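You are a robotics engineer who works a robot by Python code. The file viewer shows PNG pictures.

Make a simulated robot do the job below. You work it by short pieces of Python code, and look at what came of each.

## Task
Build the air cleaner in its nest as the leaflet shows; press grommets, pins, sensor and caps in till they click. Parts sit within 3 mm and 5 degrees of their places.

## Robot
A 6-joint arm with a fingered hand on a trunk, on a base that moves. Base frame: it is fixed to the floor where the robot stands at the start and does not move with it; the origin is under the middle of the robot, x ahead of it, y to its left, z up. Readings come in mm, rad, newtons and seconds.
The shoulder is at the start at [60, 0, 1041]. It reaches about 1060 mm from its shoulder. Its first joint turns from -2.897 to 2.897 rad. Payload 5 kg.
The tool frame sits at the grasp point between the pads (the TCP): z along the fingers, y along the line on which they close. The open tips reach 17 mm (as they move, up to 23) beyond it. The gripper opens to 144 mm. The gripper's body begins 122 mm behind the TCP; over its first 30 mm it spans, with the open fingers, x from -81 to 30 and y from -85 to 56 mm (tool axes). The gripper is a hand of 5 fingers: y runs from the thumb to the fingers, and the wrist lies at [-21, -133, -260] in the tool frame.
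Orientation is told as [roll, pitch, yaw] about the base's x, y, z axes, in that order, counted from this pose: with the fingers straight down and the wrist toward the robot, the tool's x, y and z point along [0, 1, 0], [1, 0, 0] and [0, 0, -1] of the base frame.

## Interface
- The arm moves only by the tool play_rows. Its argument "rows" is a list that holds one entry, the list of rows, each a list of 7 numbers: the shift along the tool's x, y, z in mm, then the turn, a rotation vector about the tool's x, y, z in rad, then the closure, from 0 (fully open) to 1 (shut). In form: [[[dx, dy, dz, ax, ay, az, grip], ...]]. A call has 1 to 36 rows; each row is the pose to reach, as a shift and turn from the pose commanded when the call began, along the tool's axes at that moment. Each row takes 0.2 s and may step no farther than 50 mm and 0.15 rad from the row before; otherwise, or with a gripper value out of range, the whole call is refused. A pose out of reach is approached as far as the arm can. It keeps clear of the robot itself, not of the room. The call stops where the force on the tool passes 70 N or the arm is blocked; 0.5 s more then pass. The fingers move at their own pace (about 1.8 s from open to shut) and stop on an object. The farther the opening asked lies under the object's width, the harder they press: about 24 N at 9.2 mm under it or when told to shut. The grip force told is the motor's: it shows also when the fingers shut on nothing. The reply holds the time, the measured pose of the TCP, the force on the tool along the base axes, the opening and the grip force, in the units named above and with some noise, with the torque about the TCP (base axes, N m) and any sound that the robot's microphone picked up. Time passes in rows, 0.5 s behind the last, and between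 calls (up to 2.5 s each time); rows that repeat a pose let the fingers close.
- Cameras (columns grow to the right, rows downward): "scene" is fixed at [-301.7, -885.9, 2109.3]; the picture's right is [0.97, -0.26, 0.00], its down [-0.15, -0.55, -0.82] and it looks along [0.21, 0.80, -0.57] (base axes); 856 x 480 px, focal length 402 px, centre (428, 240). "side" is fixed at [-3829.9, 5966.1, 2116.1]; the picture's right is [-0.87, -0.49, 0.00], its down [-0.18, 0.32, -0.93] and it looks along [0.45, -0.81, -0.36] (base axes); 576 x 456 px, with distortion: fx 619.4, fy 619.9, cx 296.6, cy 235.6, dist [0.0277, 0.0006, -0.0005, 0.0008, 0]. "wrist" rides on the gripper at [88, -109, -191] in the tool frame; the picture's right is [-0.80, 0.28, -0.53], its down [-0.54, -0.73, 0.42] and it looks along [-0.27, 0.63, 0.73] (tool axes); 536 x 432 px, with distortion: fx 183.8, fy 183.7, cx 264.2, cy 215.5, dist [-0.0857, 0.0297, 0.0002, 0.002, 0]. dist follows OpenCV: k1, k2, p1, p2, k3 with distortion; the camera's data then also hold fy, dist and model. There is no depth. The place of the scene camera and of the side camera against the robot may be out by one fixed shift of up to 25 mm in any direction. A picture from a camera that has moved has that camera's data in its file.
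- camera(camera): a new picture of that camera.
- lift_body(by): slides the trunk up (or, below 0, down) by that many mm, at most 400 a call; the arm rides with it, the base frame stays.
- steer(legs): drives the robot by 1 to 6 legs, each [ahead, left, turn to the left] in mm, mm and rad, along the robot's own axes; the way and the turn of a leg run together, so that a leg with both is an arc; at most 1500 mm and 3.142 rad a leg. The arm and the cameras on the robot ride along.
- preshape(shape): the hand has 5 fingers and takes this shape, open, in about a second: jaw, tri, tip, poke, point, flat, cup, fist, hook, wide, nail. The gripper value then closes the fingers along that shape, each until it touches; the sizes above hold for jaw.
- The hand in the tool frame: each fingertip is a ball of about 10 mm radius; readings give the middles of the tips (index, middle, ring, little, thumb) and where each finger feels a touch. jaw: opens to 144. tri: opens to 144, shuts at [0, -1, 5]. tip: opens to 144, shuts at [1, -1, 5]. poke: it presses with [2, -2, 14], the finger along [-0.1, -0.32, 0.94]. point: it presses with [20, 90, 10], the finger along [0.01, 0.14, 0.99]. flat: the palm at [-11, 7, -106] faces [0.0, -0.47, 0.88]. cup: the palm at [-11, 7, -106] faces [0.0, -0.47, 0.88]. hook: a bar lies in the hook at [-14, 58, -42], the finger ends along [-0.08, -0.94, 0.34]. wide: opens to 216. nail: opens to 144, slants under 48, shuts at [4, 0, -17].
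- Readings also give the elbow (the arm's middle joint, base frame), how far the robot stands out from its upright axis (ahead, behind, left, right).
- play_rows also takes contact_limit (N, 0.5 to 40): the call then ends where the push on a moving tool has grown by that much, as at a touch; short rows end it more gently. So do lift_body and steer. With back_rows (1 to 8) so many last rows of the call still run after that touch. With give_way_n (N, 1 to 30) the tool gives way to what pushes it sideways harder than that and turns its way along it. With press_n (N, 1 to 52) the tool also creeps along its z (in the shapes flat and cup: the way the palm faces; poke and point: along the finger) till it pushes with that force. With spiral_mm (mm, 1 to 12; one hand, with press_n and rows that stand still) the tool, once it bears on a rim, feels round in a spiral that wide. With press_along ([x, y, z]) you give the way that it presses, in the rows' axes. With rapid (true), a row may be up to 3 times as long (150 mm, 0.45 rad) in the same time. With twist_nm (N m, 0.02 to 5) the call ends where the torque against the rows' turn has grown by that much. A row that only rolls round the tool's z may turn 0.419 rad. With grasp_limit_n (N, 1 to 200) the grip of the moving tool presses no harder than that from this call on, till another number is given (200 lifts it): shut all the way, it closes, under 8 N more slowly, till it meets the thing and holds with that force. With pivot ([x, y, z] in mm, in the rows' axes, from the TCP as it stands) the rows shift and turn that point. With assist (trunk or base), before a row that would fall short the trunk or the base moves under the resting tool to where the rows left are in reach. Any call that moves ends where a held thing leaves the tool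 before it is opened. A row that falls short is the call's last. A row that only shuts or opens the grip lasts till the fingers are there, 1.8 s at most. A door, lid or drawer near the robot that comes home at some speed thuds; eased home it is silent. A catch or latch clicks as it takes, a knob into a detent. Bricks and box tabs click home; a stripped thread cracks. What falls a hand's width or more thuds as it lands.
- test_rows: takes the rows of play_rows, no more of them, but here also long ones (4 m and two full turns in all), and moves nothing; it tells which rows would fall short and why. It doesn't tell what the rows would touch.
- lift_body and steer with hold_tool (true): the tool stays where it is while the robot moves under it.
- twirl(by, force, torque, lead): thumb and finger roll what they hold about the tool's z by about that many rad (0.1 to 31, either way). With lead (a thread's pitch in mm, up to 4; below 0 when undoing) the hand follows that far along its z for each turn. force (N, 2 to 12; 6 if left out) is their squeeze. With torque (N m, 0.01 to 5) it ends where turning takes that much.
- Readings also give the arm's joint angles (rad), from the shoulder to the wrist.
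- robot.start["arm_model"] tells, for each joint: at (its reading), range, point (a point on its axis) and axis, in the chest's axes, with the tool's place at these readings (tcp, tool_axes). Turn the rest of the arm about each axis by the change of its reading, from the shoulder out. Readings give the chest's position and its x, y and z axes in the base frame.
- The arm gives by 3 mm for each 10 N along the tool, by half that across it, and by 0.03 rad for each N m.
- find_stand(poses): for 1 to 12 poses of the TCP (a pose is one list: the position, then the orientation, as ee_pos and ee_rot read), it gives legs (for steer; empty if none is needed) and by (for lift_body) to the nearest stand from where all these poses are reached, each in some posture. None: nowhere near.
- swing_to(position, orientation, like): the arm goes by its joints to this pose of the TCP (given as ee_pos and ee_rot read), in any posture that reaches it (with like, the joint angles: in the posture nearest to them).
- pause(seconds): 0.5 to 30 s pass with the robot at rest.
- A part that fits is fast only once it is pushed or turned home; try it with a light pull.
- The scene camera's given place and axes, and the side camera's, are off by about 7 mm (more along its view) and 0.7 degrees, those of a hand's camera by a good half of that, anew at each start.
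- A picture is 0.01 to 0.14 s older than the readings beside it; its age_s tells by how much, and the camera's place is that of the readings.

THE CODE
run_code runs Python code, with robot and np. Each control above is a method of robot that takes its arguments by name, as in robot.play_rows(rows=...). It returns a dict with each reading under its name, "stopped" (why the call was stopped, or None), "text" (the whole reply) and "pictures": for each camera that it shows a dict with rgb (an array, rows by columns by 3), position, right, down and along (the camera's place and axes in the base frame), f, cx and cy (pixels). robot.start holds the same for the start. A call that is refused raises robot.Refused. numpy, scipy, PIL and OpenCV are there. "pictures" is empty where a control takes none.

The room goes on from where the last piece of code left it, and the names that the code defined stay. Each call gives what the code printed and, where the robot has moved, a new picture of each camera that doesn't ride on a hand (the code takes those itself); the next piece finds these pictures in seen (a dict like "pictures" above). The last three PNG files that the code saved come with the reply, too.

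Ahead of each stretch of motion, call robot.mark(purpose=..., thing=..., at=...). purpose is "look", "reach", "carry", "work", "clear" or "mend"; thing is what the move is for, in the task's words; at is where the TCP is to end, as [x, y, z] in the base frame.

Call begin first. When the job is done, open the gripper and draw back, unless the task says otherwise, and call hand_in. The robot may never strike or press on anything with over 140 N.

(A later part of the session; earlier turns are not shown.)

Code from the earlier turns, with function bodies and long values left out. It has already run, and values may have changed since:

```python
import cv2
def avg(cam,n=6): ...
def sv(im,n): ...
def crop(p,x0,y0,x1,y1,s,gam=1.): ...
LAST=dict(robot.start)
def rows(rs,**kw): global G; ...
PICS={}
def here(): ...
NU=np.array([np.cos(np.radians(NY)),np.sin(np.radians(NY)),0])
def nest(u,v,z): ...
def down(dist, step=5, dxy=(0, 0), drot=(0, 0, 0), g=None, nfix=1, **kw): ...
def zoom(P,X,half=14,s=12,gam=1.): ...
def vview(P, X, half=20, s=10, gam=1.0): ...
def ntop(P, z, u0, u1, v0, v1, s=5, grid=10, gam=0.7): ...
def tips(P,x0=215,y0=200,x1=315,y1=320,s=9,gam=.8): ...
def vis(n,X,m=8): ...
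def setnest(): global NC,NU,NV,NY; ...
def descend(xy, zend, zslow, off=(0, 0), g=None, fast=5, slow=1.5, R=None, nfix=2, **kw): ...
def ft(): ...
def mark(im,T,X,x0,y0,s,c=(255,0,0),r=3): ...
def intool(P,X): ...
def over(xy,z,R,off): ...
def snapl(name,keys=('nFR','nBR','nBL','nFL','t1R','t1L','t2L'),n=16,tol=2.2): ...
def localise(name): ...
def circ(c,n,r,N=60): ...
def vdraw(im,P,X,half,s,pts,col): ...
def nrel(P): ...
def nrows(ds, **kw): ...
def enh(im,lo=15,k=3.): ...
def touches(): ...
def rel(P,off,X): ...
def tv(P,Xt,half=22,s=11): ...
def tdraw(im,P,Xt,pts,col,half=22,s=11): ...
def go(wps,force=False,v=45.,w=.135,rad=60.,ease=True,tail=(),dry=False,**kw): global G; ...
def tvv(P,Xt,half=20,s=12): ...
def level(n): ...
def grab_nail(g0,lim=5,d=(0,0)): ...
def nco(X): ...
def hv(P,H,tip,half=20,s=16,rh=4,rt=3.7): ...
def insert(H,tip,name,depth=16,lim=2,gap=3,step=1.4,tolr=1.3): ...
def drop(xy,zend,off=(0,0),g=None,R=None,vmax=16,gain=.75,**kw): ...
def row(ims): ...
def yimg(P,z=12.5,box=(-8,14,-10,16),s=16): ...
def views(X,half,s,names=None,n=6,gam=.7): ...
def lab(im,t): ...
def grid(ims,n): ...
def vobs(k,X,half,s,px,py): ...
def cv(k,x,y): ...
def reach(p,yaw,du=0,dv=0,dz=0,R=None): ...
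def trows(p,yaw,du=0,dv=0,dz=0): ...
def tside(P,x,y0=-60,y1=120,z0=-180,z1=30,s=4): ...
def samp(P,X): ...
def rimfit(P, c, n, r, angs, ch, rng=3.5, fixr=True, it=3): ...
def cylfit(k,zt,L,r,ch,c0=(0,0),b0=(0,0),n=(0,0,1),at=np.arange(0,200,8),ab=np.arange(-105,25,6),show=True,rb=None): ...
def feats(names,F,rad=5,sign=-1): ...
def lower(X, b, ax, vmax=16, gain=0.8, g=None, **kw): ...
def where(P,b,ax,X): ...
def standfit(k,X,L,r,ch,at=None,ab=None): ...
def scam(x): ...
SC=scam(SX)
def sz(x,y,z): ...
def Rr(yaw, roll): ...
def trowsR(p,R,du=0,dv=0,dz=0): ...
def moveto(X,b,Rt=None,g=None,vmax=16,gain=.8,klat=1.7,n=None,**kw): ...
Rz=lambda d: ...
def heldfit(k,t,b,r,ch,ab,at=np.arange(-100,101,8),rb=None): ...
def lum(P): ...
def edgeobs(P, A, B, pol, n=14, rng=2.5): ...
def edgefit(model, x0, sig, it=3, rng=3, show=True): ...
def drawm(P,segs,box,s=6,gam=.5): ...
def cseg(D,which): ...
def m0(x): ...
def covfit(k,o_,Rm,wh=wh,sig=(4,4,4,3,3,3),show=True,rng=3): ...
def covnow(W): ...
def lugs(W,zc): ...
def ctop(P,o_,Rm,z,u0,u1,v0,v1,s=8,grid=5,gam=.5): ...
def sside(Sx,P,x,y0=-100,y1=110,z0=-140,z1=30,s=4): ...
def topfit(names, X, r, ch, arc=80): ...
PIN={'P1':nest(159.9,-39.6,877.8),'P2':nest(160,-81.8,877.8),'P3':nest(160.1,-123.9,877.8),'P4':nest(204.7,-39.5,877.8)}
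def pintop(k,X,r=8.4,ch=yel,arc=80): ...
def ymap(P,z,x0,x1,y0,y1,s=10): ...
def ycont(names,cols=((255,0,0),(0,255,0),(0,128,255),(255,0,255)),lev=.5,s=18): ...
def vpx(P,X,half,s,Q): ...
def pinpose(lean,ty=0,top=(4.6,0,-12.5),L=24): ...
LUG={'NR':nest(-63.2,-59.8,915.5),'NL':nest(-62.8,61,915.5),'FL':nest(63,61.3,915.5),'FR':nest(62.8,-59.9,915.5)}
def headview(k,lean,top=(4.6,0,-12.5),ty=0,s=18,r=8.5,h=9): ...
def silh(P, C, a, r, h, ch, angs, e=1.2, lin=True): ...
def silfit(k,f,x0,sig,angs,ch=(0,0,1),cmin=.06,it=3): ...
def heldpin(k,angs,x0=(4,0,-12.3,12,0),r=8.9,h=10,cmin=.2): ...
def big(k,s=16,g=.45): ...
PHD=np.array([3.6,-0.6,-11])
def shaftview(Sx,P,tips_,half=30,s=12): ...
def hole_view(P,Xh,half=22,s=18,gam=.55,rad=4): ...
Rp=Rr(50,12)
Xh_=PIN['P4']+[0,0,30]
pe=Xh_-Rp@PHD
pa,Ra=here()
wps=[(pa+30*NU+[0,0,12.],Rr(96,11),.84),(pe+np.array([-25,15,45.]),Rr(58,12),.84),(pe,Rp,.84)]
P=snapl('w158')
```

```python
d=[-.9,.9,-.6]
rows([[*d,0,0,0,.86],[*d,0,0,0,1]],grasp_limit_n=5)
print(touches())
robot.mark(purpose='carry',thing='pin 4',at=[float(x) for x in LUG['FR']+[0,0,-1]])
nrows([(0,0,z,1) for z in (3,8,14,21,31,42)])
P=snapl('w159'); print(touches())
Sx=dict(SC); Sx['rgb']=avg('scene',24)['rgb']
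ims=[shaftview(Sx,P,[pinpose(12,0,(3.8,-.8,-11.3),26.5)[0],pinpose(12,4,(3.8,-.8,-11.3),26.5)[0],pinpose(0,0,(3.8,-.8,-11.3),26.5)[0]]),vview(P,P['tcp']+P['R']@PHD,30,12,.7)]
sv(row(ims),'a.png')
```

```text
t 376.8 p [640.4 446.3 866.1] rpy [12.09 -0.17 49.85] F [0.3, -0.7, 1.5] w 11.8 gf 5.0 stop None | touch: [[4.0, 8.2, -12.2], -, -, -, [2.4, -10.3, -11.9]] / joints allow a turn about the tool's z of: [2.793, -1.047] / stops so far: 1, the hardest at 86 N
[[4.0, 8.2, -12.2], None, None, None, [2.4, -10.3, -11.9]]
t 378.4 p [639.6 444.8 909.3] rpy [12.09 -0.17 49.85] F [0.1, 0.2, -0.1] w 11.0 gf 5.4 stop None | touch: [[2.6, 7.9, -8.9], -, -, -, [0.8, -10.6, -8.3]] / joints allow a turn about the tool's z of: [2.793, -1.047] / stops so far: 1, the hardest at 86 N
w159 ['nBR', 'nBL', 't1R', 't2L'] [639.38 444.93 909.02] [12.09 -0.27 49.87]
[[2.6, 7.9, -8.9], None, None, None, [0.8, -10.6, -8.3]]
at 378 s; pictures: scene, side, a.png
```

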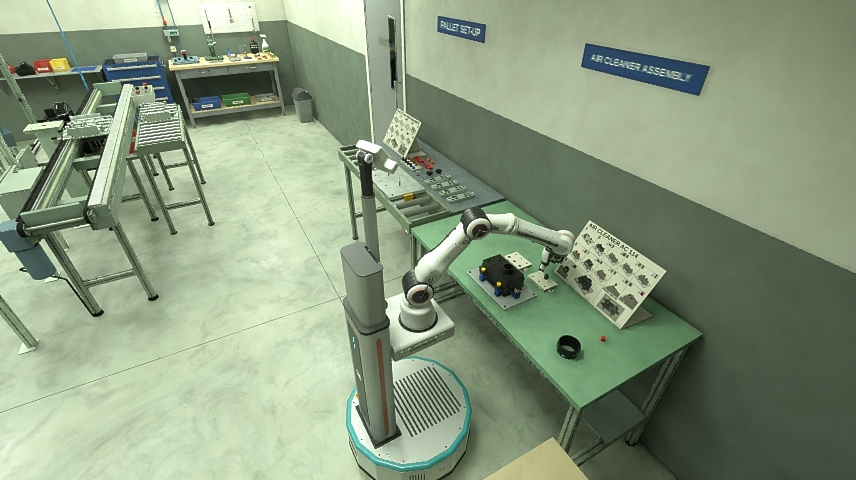

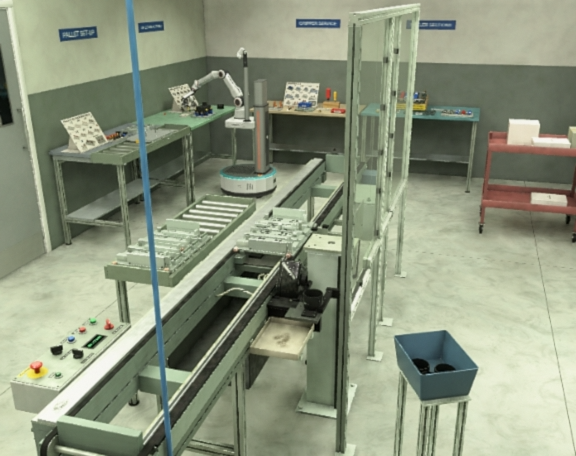

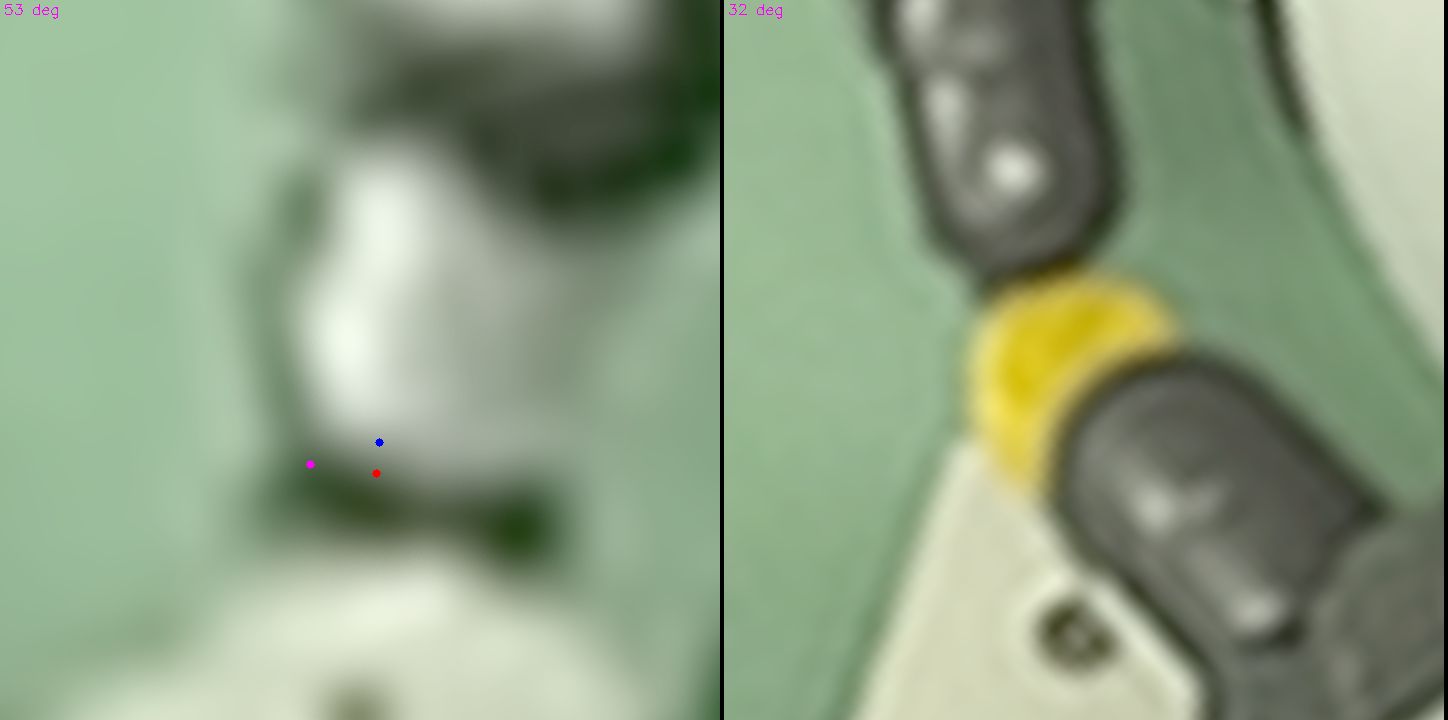

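```python
ptip,pax=pinpose(12,0,top=(2.3,-1.2,-9),L=26.5)
Re=Rr(101,11)
X=LUG['FR']+[0,0,52]+5*NU
pe=X-Re@ptip
print(ptip,nco(pe))
pa,Ra=here()
wps=[(pa+np.array([-30,-10,60.]),Rr(65,12),1.),(pe,Re,1.)]
go(wps,v=36,rad=45)
P=snapl('w160')
where(P,ptip,pax,LUG['FR']); print(touches())
Sx=dict(SC); Sx['rgb']=avg('scene',24)['rgb']
tp_=(2.3,-1.2,-9)
ims=[shaftview(Sx,P,[pinpose(12,0,tp_,26.5)[0],pinpose(12,4,tp_,26.5)[0],pinpose(0,0,tp_,26.5)[0]],30,10),vview(P,LUG['FR']+[0,0,20],50,6,.7),ntop(P,916.5,35,95,-90,-30,10)]
sv(row(ims),'a.png')
```

```text
[-3.21 -1.2  16.92] [ 68.12 -58.1  985.72]
rows 9 maxerr 0.0000 minsv 0.32 minmarg 0.47 maxdq 0.16 qend [ 0.34  0.49  0.    1.36 -0.11  2.03 -2.53]
t 380.7 p [510.6 398.7 985.7] rpy [ 10.94   0.34 101.01] F [0.2, 0.2, -0.6] w 11.0 gf 4.6 stop None | touch: [[2.0, 8.3, -9.1], -, -, -, [1.7, -10.2, -8.7]] / joints allow a turn about the tool's z of: [4.014, -0.349] / stops so far: 1, the hardest at 86 N
w160 ['nFR', 'nBR', 'nBL'] [510.52 398.34 986.22] [ 10.94   0.32 101.05]
off [ 6.92  0.79 52.5 ] lean [ 1.05 -0.35]
[[2.0, 8.3, -9.1], None, None, None, [1.7, -10.2, -8.7]]
at 381 s; pictures: scene, side, a.png
```

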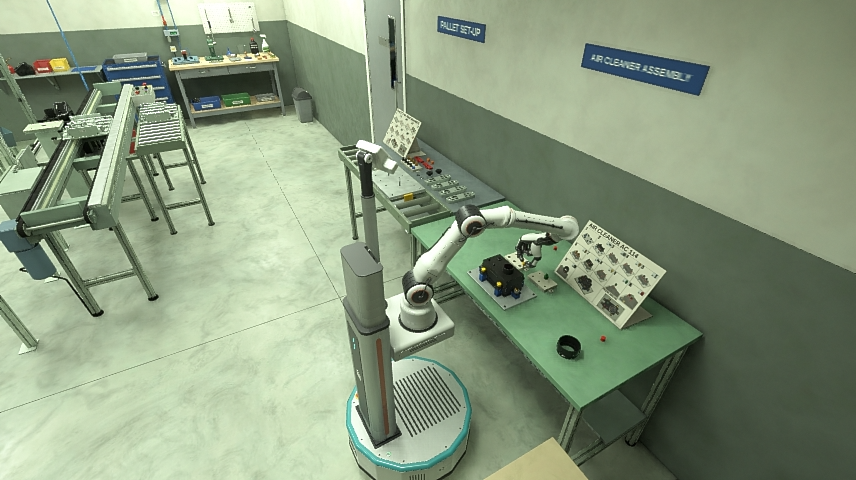

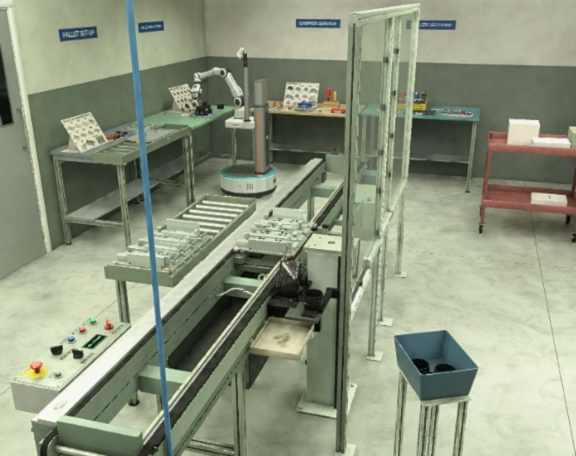

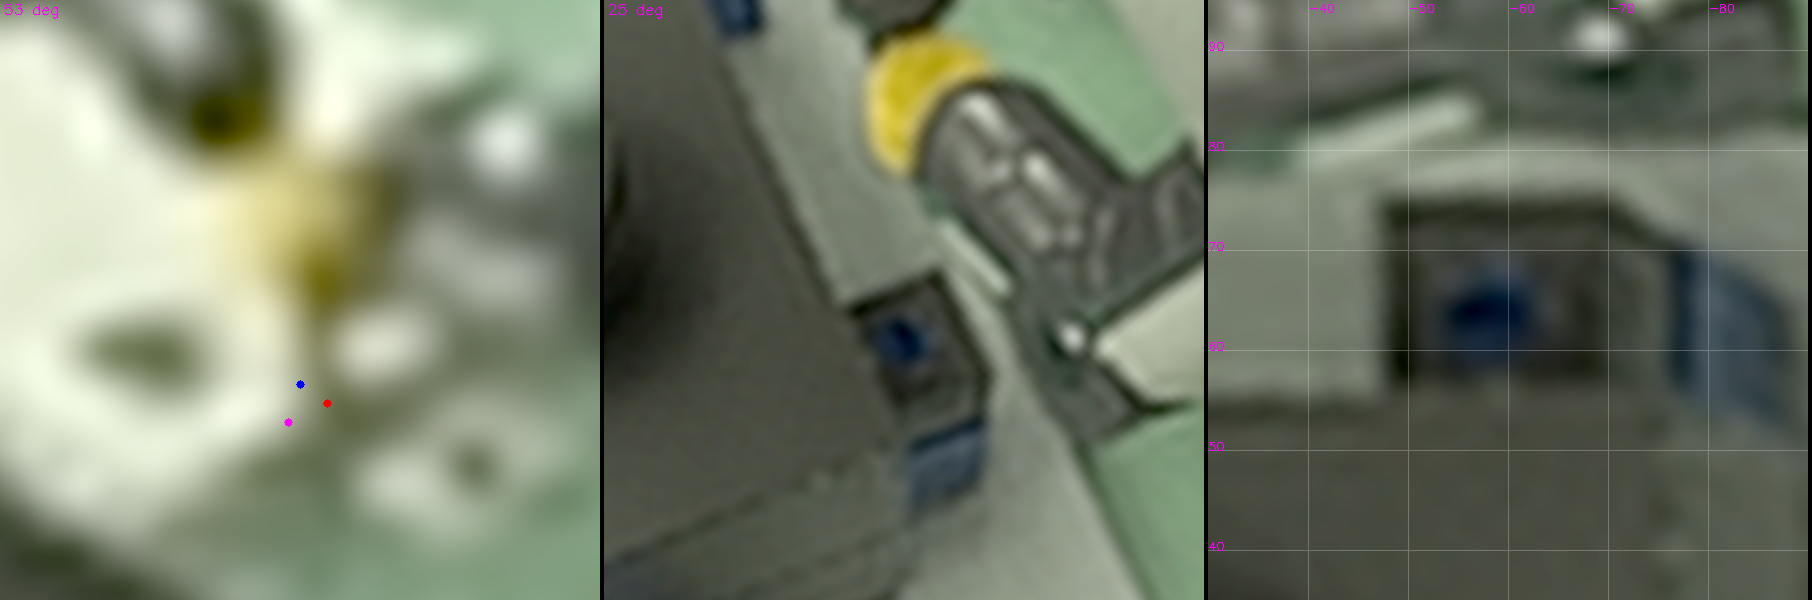

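```python
LUG['FR']=nest(63.0,-58.9,916.5)
Re=Rr(101,11.8)
moveto(LUG['FR']+[0,0,4],ptip,Re,vmax=13,klat=1.3)
P=snapl('w161')
where(P,ptip,pax,LUG['FR']); print(touches())
ht=pintop('w161',P['tcp']+P['R']@np.array(tp_))
Sx=dict(SC); Sx['rgb']=avg('scene',16)['rgb']
sv(row([hole_view(P,LUG['FR'],26,14),shaftview(Sx,P,[ptip,intool(P,LUG['FR'])],36,10)]),'a.png')
```

```text
corr [-6.08 -1.77] turn [-0.32  0.86 -0.01] rows 6
t 382.3 p [503.3 396.3 936.7] rpy [ 11.8    0.11 101.01] F [0.7, 0.4, -0.2] w 10.0 gf 2.5 stop None | touch: [[1.8, 7.8, -8.9], -, -, -, [0.5, -8.8, -6.6]] / joints allow a turn about the tool's z of: [4.189, -0.349] / stops so far: 1, the hardest at 86 N
w161 ['nFR', 'nBR'] [502.75 395.76 937.14] [ 11.85   0.11 101.06]
off [-1.5  -0.31  3.42] lean [ 0.14 -0.12]
[[1.8, 7.8, -8.9], None, None, None, [0.5, -8.8, -6.6]]
w161 [ 60.36 -57.65 946.42] (8.4, 0.42) tool [ 3.4   0.27 -8.77]
at 382 s; pictures: scene, side, a.png
```

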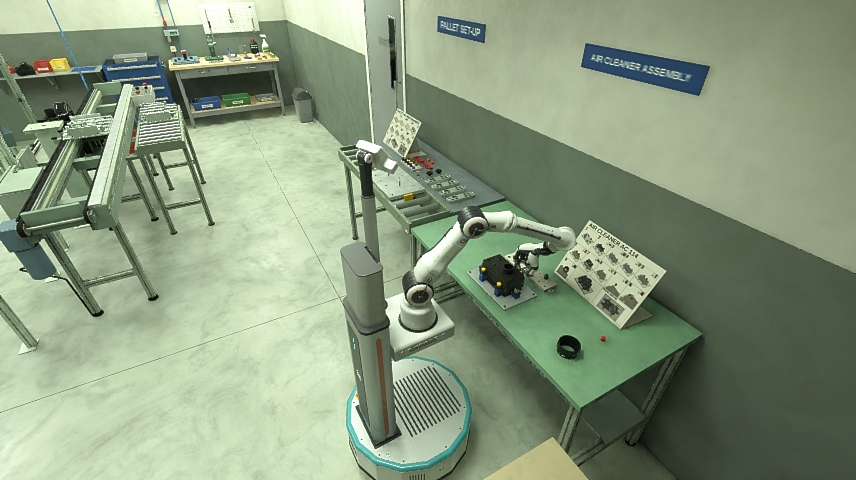

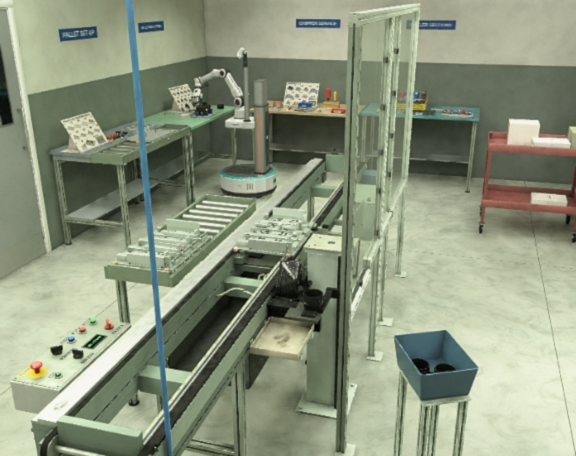

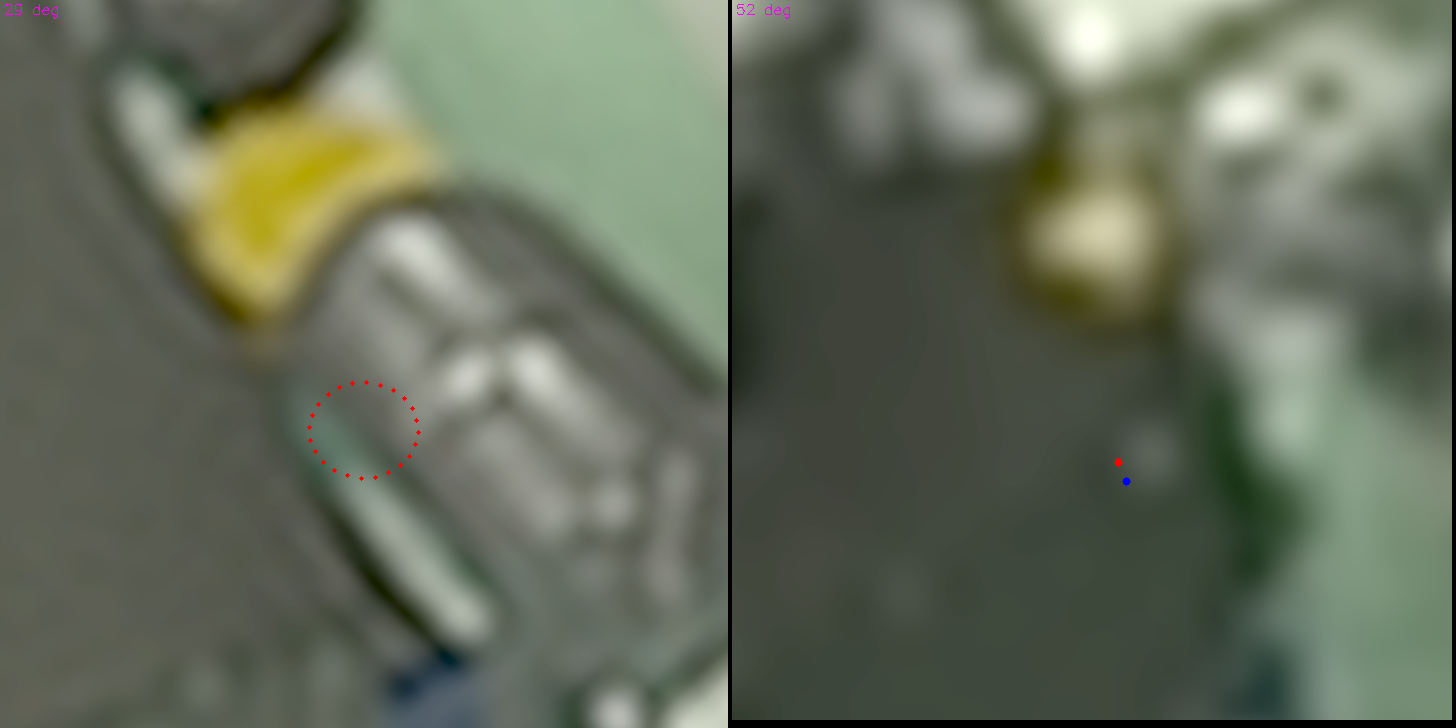

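```python
nrows([(.8,-1.3,-.8,1)]+[(.9,-1.5,-d,1) for d in np.arange(2,13,1.5)],contact_limit=3)
P=snapl('w162')
where(P,ptip,pax,LUG['FR']); print(touches(),LAST['ft_torque'])
ht=pintop('w162',P['tcp']+P['R']@np.array(tp_))
sv(row([hole_view(P,LUG['FR'],26,14)]),'a.png')
```

```text
t 384.0 p [505.  394.4 933.6] rpy [ 11.8    0.11 101.01] F [0.8, -0.1, 0.0] w 10.0 gf 2.7 stop stopped in row 6: the force on the tool changed by as much as was asked; the commanded pose now lies on the row's line, as far along as the tool got | touch: [[2.9, 8.5, -10.0], -, -, -, [2.0, -9.1, -8.3]] / joints allow a turn about the tool's z of: [4.189, -0.349] / stops so far: 1, the hardest at 86 N / stopped in row 6: the force on the tool changed by as much as was asked; the commanded pose now lies on the row's line, as far along as the tool got
w162 ['nFR', 'nBR'] [504.43 394.64 933.58] [ 11.81   0.06 101.03]
off [-0.1  -1.77 -0.13] lean [ 0.19 -0.06]
[[2.9, 8.5, -10.0], None, None, None, [2.0, -9.1, -8.3]] [0.01, -0.01, 0.03]
w162 [ 61.79 -58.81 942.87] (8.4, 0.43) tool [ 3.36  0.6  -8.78]
at 384 s; pictures: scene, side, a.png
```

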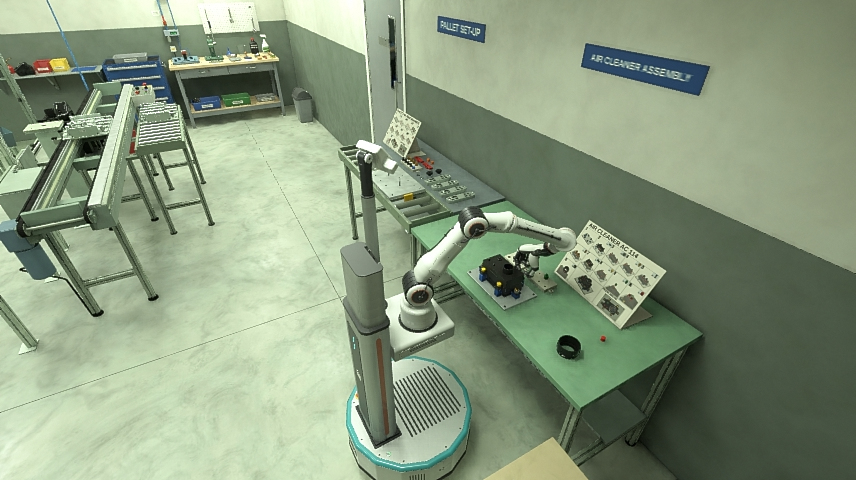

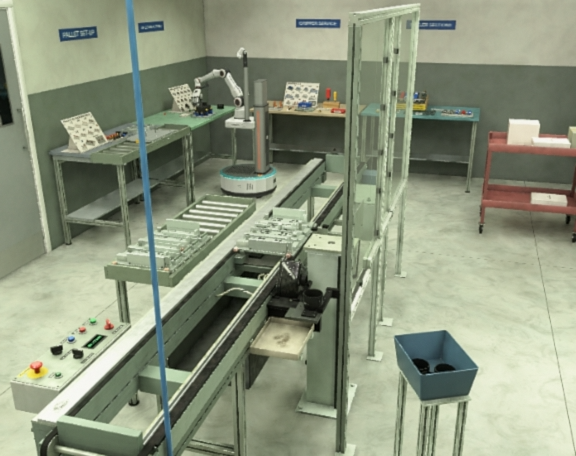

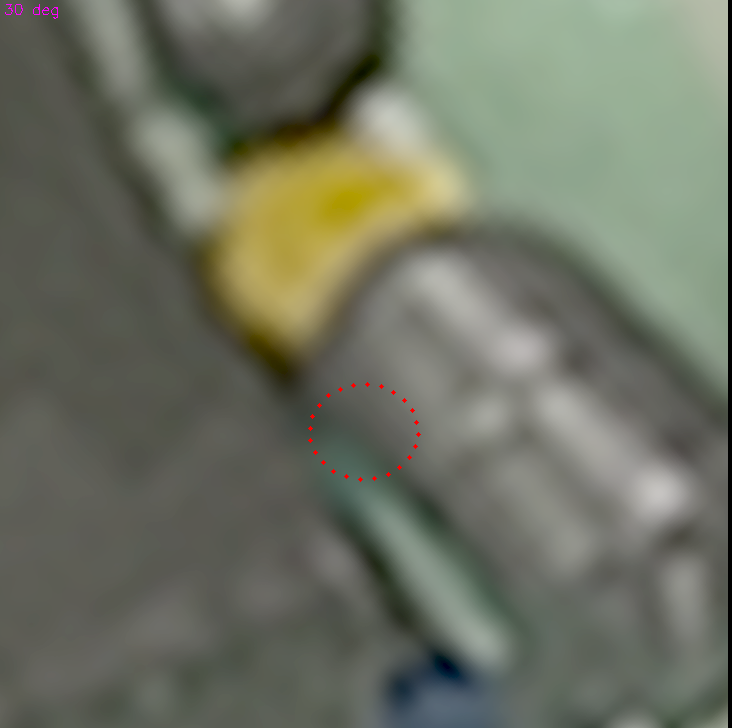

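```python
nrows([(.8,-.6,.4,1),(1.4,-1.1,0,1)]+[(1.4,-1.1,-d,1) for d in np.arange(1.5,11,1.5)],contact_limit=3)
P=snapl('w163')
where(P,ptip,pax,LUG['FR']); print(touches(),LAST['ft_torque'])
ht=pintop('w163',P['tcp']+P['R']@np.array(tp_))
sv(row([hole_view(P,LUG['FR'],26,14)]),'a.png')
```

```text
t 385.5 p [507.3 394.1 933.6] rpy [ 11.8    0.11 101.01] F [0.2, 0.8, 0.1] w 10.2 gf 3.8 stop stopped in row 5: the force on the tool changed by as much as was asked; the commanded pose now lies on the row's line, as far along as the tool got | touch: [[2.7, 8.0, -8.9], -, -, -, [2.0, -8.9, -7.9]] / joints allow a turn about the tool's z of: [4.189, -0.349] / stops so far: 1, the hardest at 86 N / stopped in row 5: the force on the tool changed by as much as was asked; the commanded pose now lies on the row's line, as far along as the tool got
w163 ['nFR', 'nBR'] [506.13 394.41 933.46] [ 11.82   0.11 101.03]
off [ 1.5  -2.39 -0.26] lean [ 0.17 -0.12]
[[2.7, 8.0, -8.9], None, None, None, [2.0, -8.9, -7.9]] [0.01, -0.01, 0.0]
w163 [ 62.63 -59.48 942.74] (8.4, 0.41) tool [ 4.11  0.5  -8.63]
at 385 s; pictures: scene, side, a.png
```

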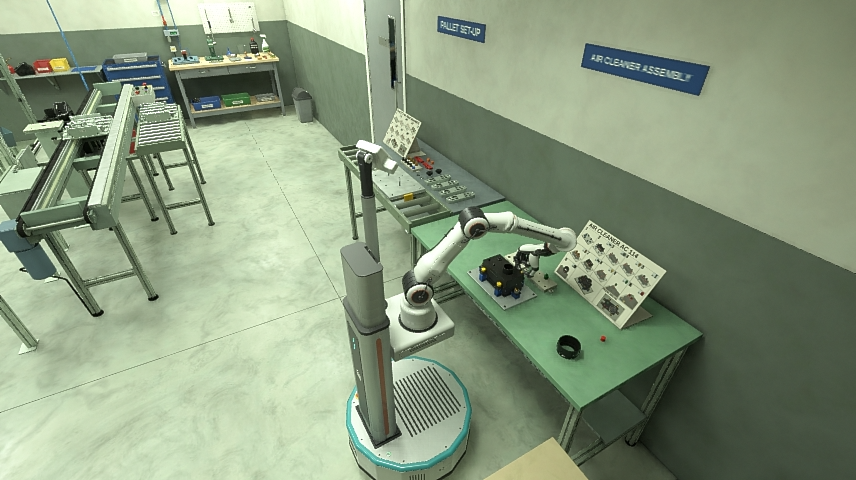

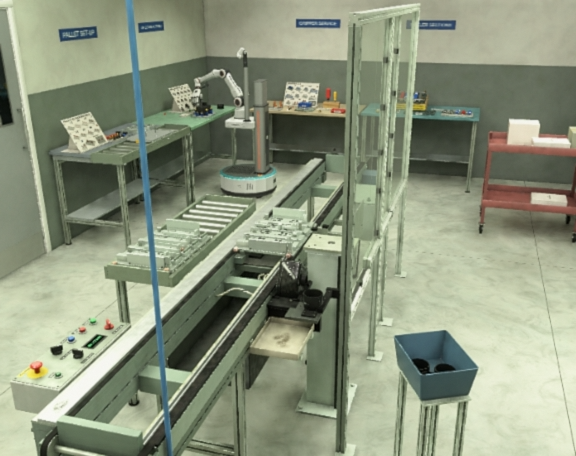

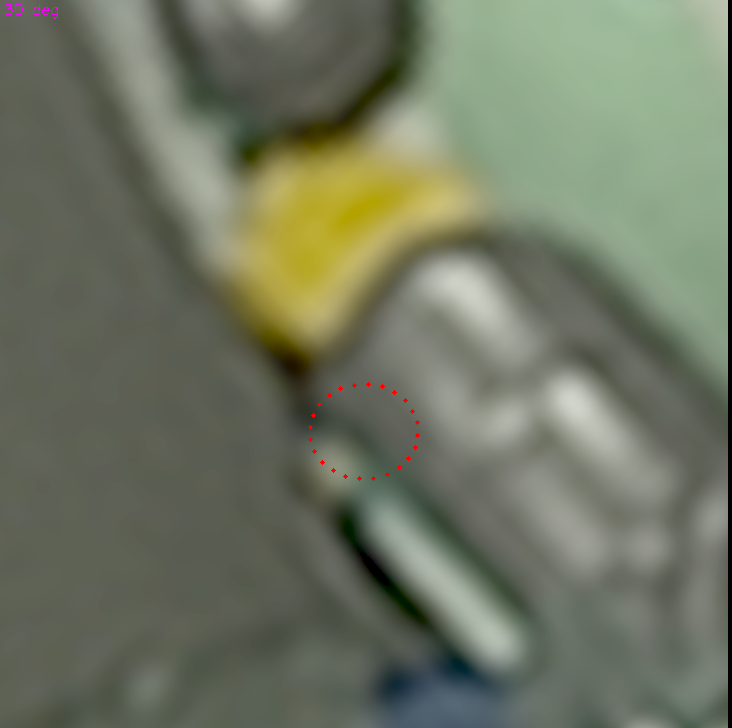

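```python
P=snapl('w163',n=60)
def yv(P,Xh,half=20,s=14):
    Xc=Xh+[0,0,10]; im=vview(P,Xc,half,s,1.).astype(float)
    y=(im[...,0]+im[...,1])/2-im[...,2]-np.abs(im[...,0]-im[...,1])
    o=np.clip((y+5)*7,0,255).astype(np.uint8); o=np.ascontiguousarray(np.dstack([o]*3))
    t=np.radians(np.arange(0,360,15)); q=vpx(P,Xc,half,s,Xh+4*np.c_[np.cos(t),np.sin(t),0*t])
    for a in q: cv2.circle(o,(int(a[0]),int(a[1])),2,(255,0,0),-1)
    return o
def satv(P,Xh,half=20,s=14):
    Xc=Xh+[0,0,10]; im=vview(P,Xc,half,s,.7).astype(float); m=im.mean(2,keepdims=True)
    return np.clip(m+(im-m)*3.5,0,255).astype(np.uint8)
ks=['w161','w162','w163']
a=row([yv(PICS[k],LUG['FR']) for k in ks]); b=row([satv(PICS[k],LUG['FR']) for k in ks])
sv(np.vstack([a,b]),'a.png')
```

```text
w163 ['nFR', 'nBR'] [506.13 394.4  933.46] [ 11.82   0.11 101.03]
at 385 s; pictures: a.png
```

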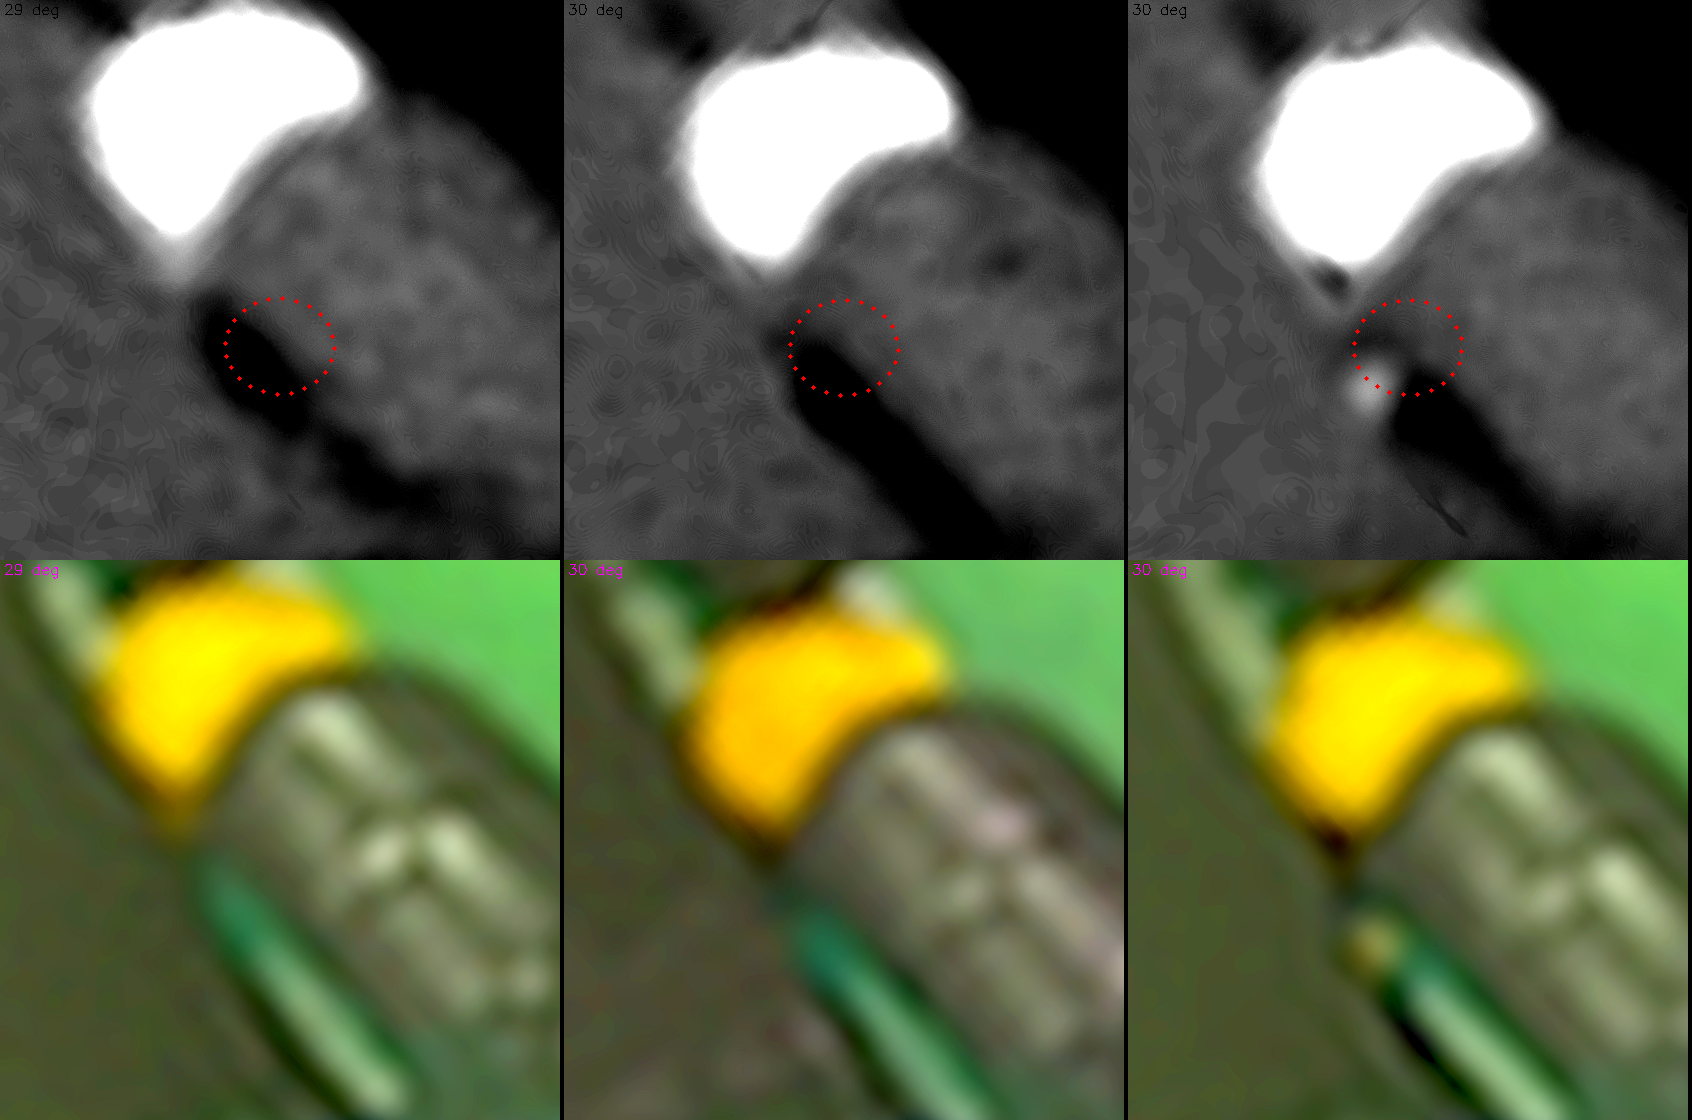

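```python
nrows([(0,0,1.2,1),(1.0,.8,1.5,1),(1.6,1.3,.8,1)]+[(1.6,1.3,-d,1) for d in np.arange(.5,9,1.4)],contact_limit=3)
P=snapl('w164',n=40)
where(P,ptip,pax,LUG['FR']); print(touches(),LAST['ft_torque'])
ht=pintop('w164',P['tcp']+P['R']@np.array(tp_))
sv(row([hole_view(P,LUG['FR'],20,14),yv(P,LUG['FR']),satv(P,LUG['FR'])]),'a.png')
```

```text
t 387.3 p [506.9 395.2 933.7] rpy [ 11.8    0.11 101.01] F [-0.2, -0.1, 0.5] w 10.3 gf 4.9 stop stopped in row 7: the force on the tool changed by as much as was asked; the commanded pose now lies on the row's line, as far along as the tool got | touch: [[3.0, 8.3, -7.7], -, -, -, [2.8, -9.4, -8.0]] / joints allow a turn about the tool's z of: [4.189, -0.349] / stops so far: 1, the hardest at 86 N / stopped in row 7: the force on the tool changed by as much as was asked; the commanded pose now lies on the row's line, as far along as the tool got
w164 ['nFR', 'nBR'] [507.12 395.7  933.46] [ 11.8    0.1  101.06]
off [ 2.76 -1.34 -0.26] lean [ 0.2 -0.1]
[[3.0, 8.3, -7.7], None, None, None, [2.8, -9.4, -8.0]] [0.0, 0.03, -0.02]
w164 [ 63.78 -58.25 942.74] (8.4, 0.38) tool [ 4.21  0.68 -8.61]
at 387 s; pictures: scene, side, a.png
```

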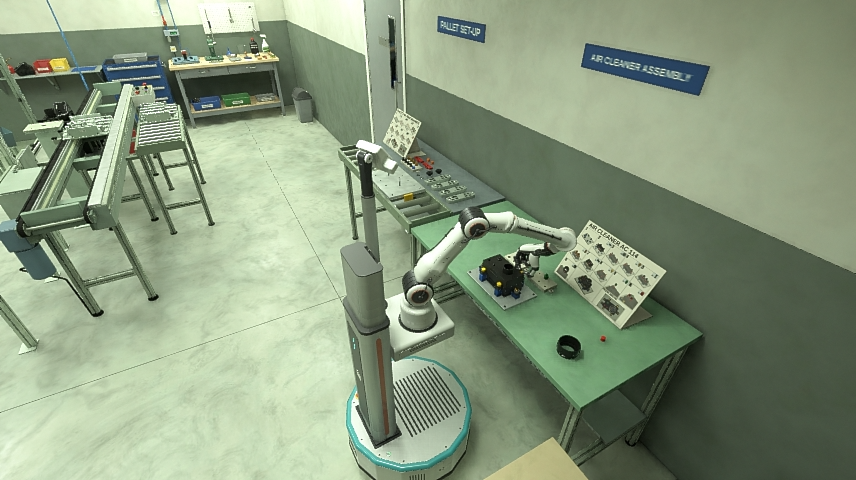

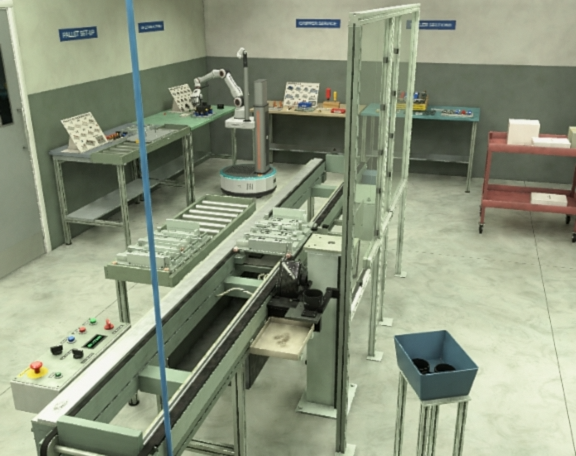

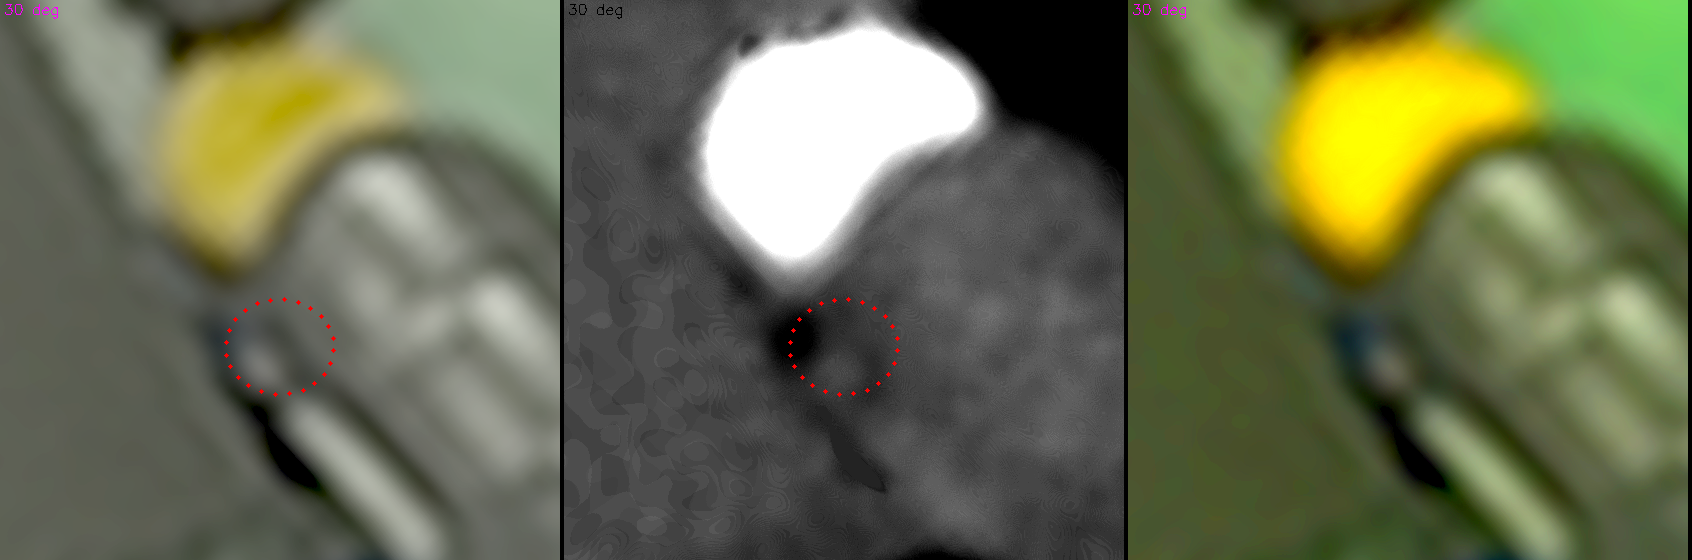

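```python
nrows([(0,0,-d,1) for d in np.arange(1.2,9.7,1.2)],contact_limit=6)
P=snapl('w165',n=40)
where(P,ptip,pax,LUG['FR']); print(touches(),LAST['ft_torque'])
ht=pintop('w165',P['tcp']+P['R']@np.array(tp_))
sv(row([hole_view(P,LUG['FR'],20,14),yv(P,LUG['FR']),satv(P,LUG['FR'])]),'a.png')
```

```text
t 388.6 p [509.6 395.4 932.2] rpy [ 11.8    0.11 101.01] F [0.5, -0.1, 1.3] w 10.0 gf 5.1 stop stopped in row 4: the force on the tool changed by as much as was asked; the commanded pose now lies on the row's line, as far along as the tool got | touch: [[3.5, 7.9, -9.1], -, -, -, [3.1, -8.8, -7.8]] / joints allow a turn about the tool's z of: [4.189, -0.349] / stops so far: 1, the hardest at 86 N / stopped in row 4: the force on the tool changed by as much as was asked; the commanded pose now lies on the row's line, as far along as the tool got
w165 ['nFR', 'nBR'] [508.33 395.49 933.11] [ 11.83   0.11 101.03]
off [ 3.88 -1.83 -0.61] lean [ 0.17 -0.12]
[[3.5, 7.9, -9.1], None, None, None, [3.1, -8.8, -7.8]] [-0.02, 0.01, -0.01]
w165 [ 64.64 -58.72 942.39] (8.4, 0.33) tool [ 4.49  0.68 -8.55]
at 389 s; pictures: scene, side, a.png
```

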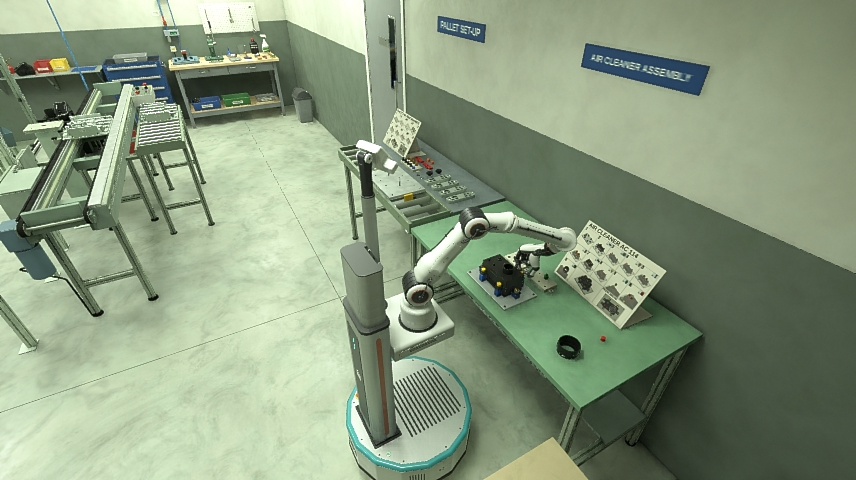

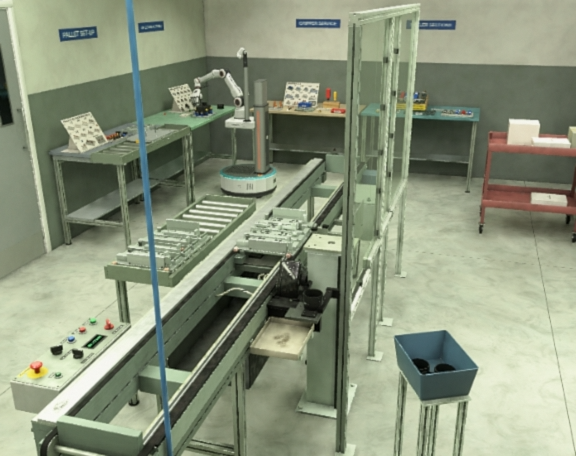

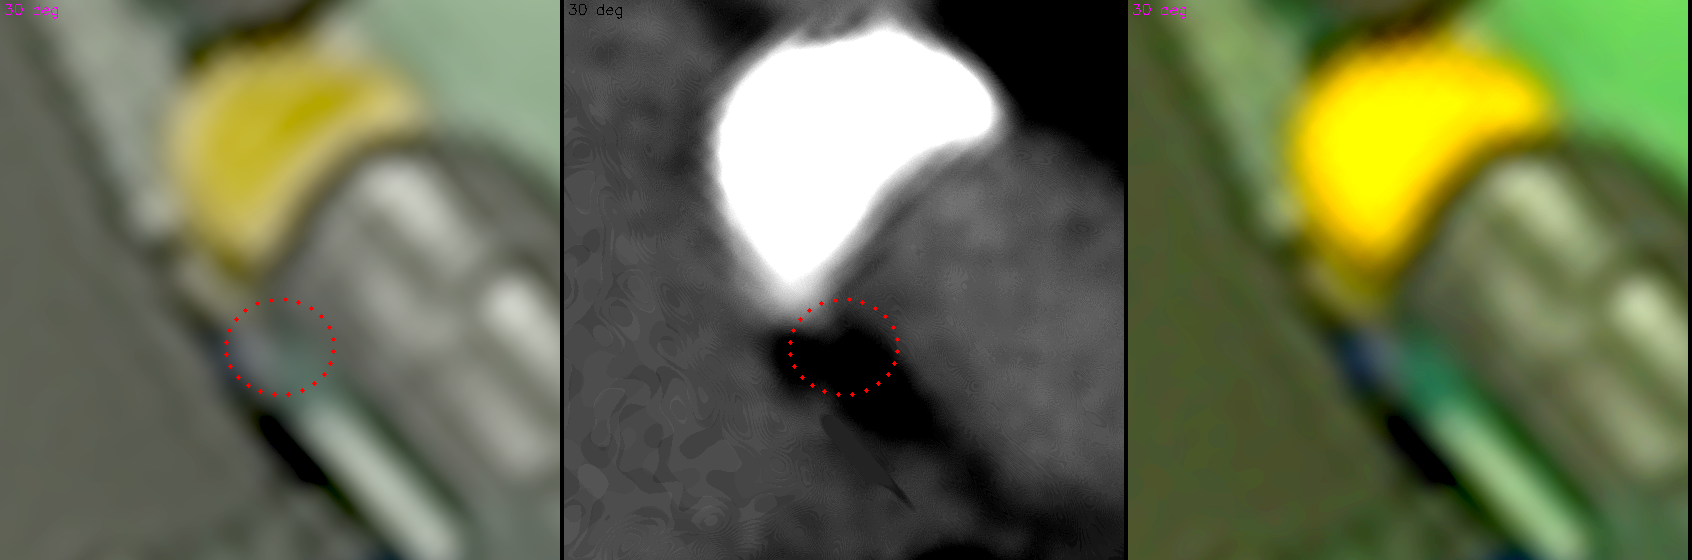

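```python
robot.mark(purpose='mend',thing='pin 4',at=[float(x) for x in here()[0]+[0,0,30]+2*NU])
nrows([(0,0,3,1),(0,0,9,1),(.7,0,17,1),(1.5,0,25,1),(2,0,30,1)])
P=snapl('w166',n=60)
where(P,ptip,pax,LUG['FR']); print(touches(),LAST['ft_torque'])
Sx=dict(SC); Sx['rgb']=avg('scene',48)['rgb']; S166=Sx
tp_=(3,-.5,-8.5)
ims=[shaftview(Sx,P,[pinpose(12,0,tp_,27)[0],pinpose(12,5,tp_,27)[0],pinpose(0,0,tp_,27)[0]],30,10),vview(P,P['tcp'],22,14,.7),crop(P,245,225,285,265,15,.6)]
sv(row(ims),'a.png')
```

```text
t 390.1 p [509.4 397.6 962.3] rpy [ 12.09  -0.17 101.01] F [-0.7, -0.3, -0.3] w 9.9 gf 2.8 stop None | touch: [[2.8, 8.0, -9.7], -, -, -, [3.2, -8.8, -7.8]] / joints allow a turn about the tool's z of: [4.014, -0.349] / stops so far: 1, the hardest at 86 N
w166 ['nFR', 'nBR', 'nBL'] [508.9  396.58 962.62] [ 12.17  -0.16 101.03]
off [ 4.59 -0.81 28.89] lean [-0.17  0.17]
[[2.8, 8.0, -9.7], None, None, None, [3.2, -8.8, -7.8]] [0.01, 0.02, 0.01]
at 390 s; pictures: scene, side, a.png
```

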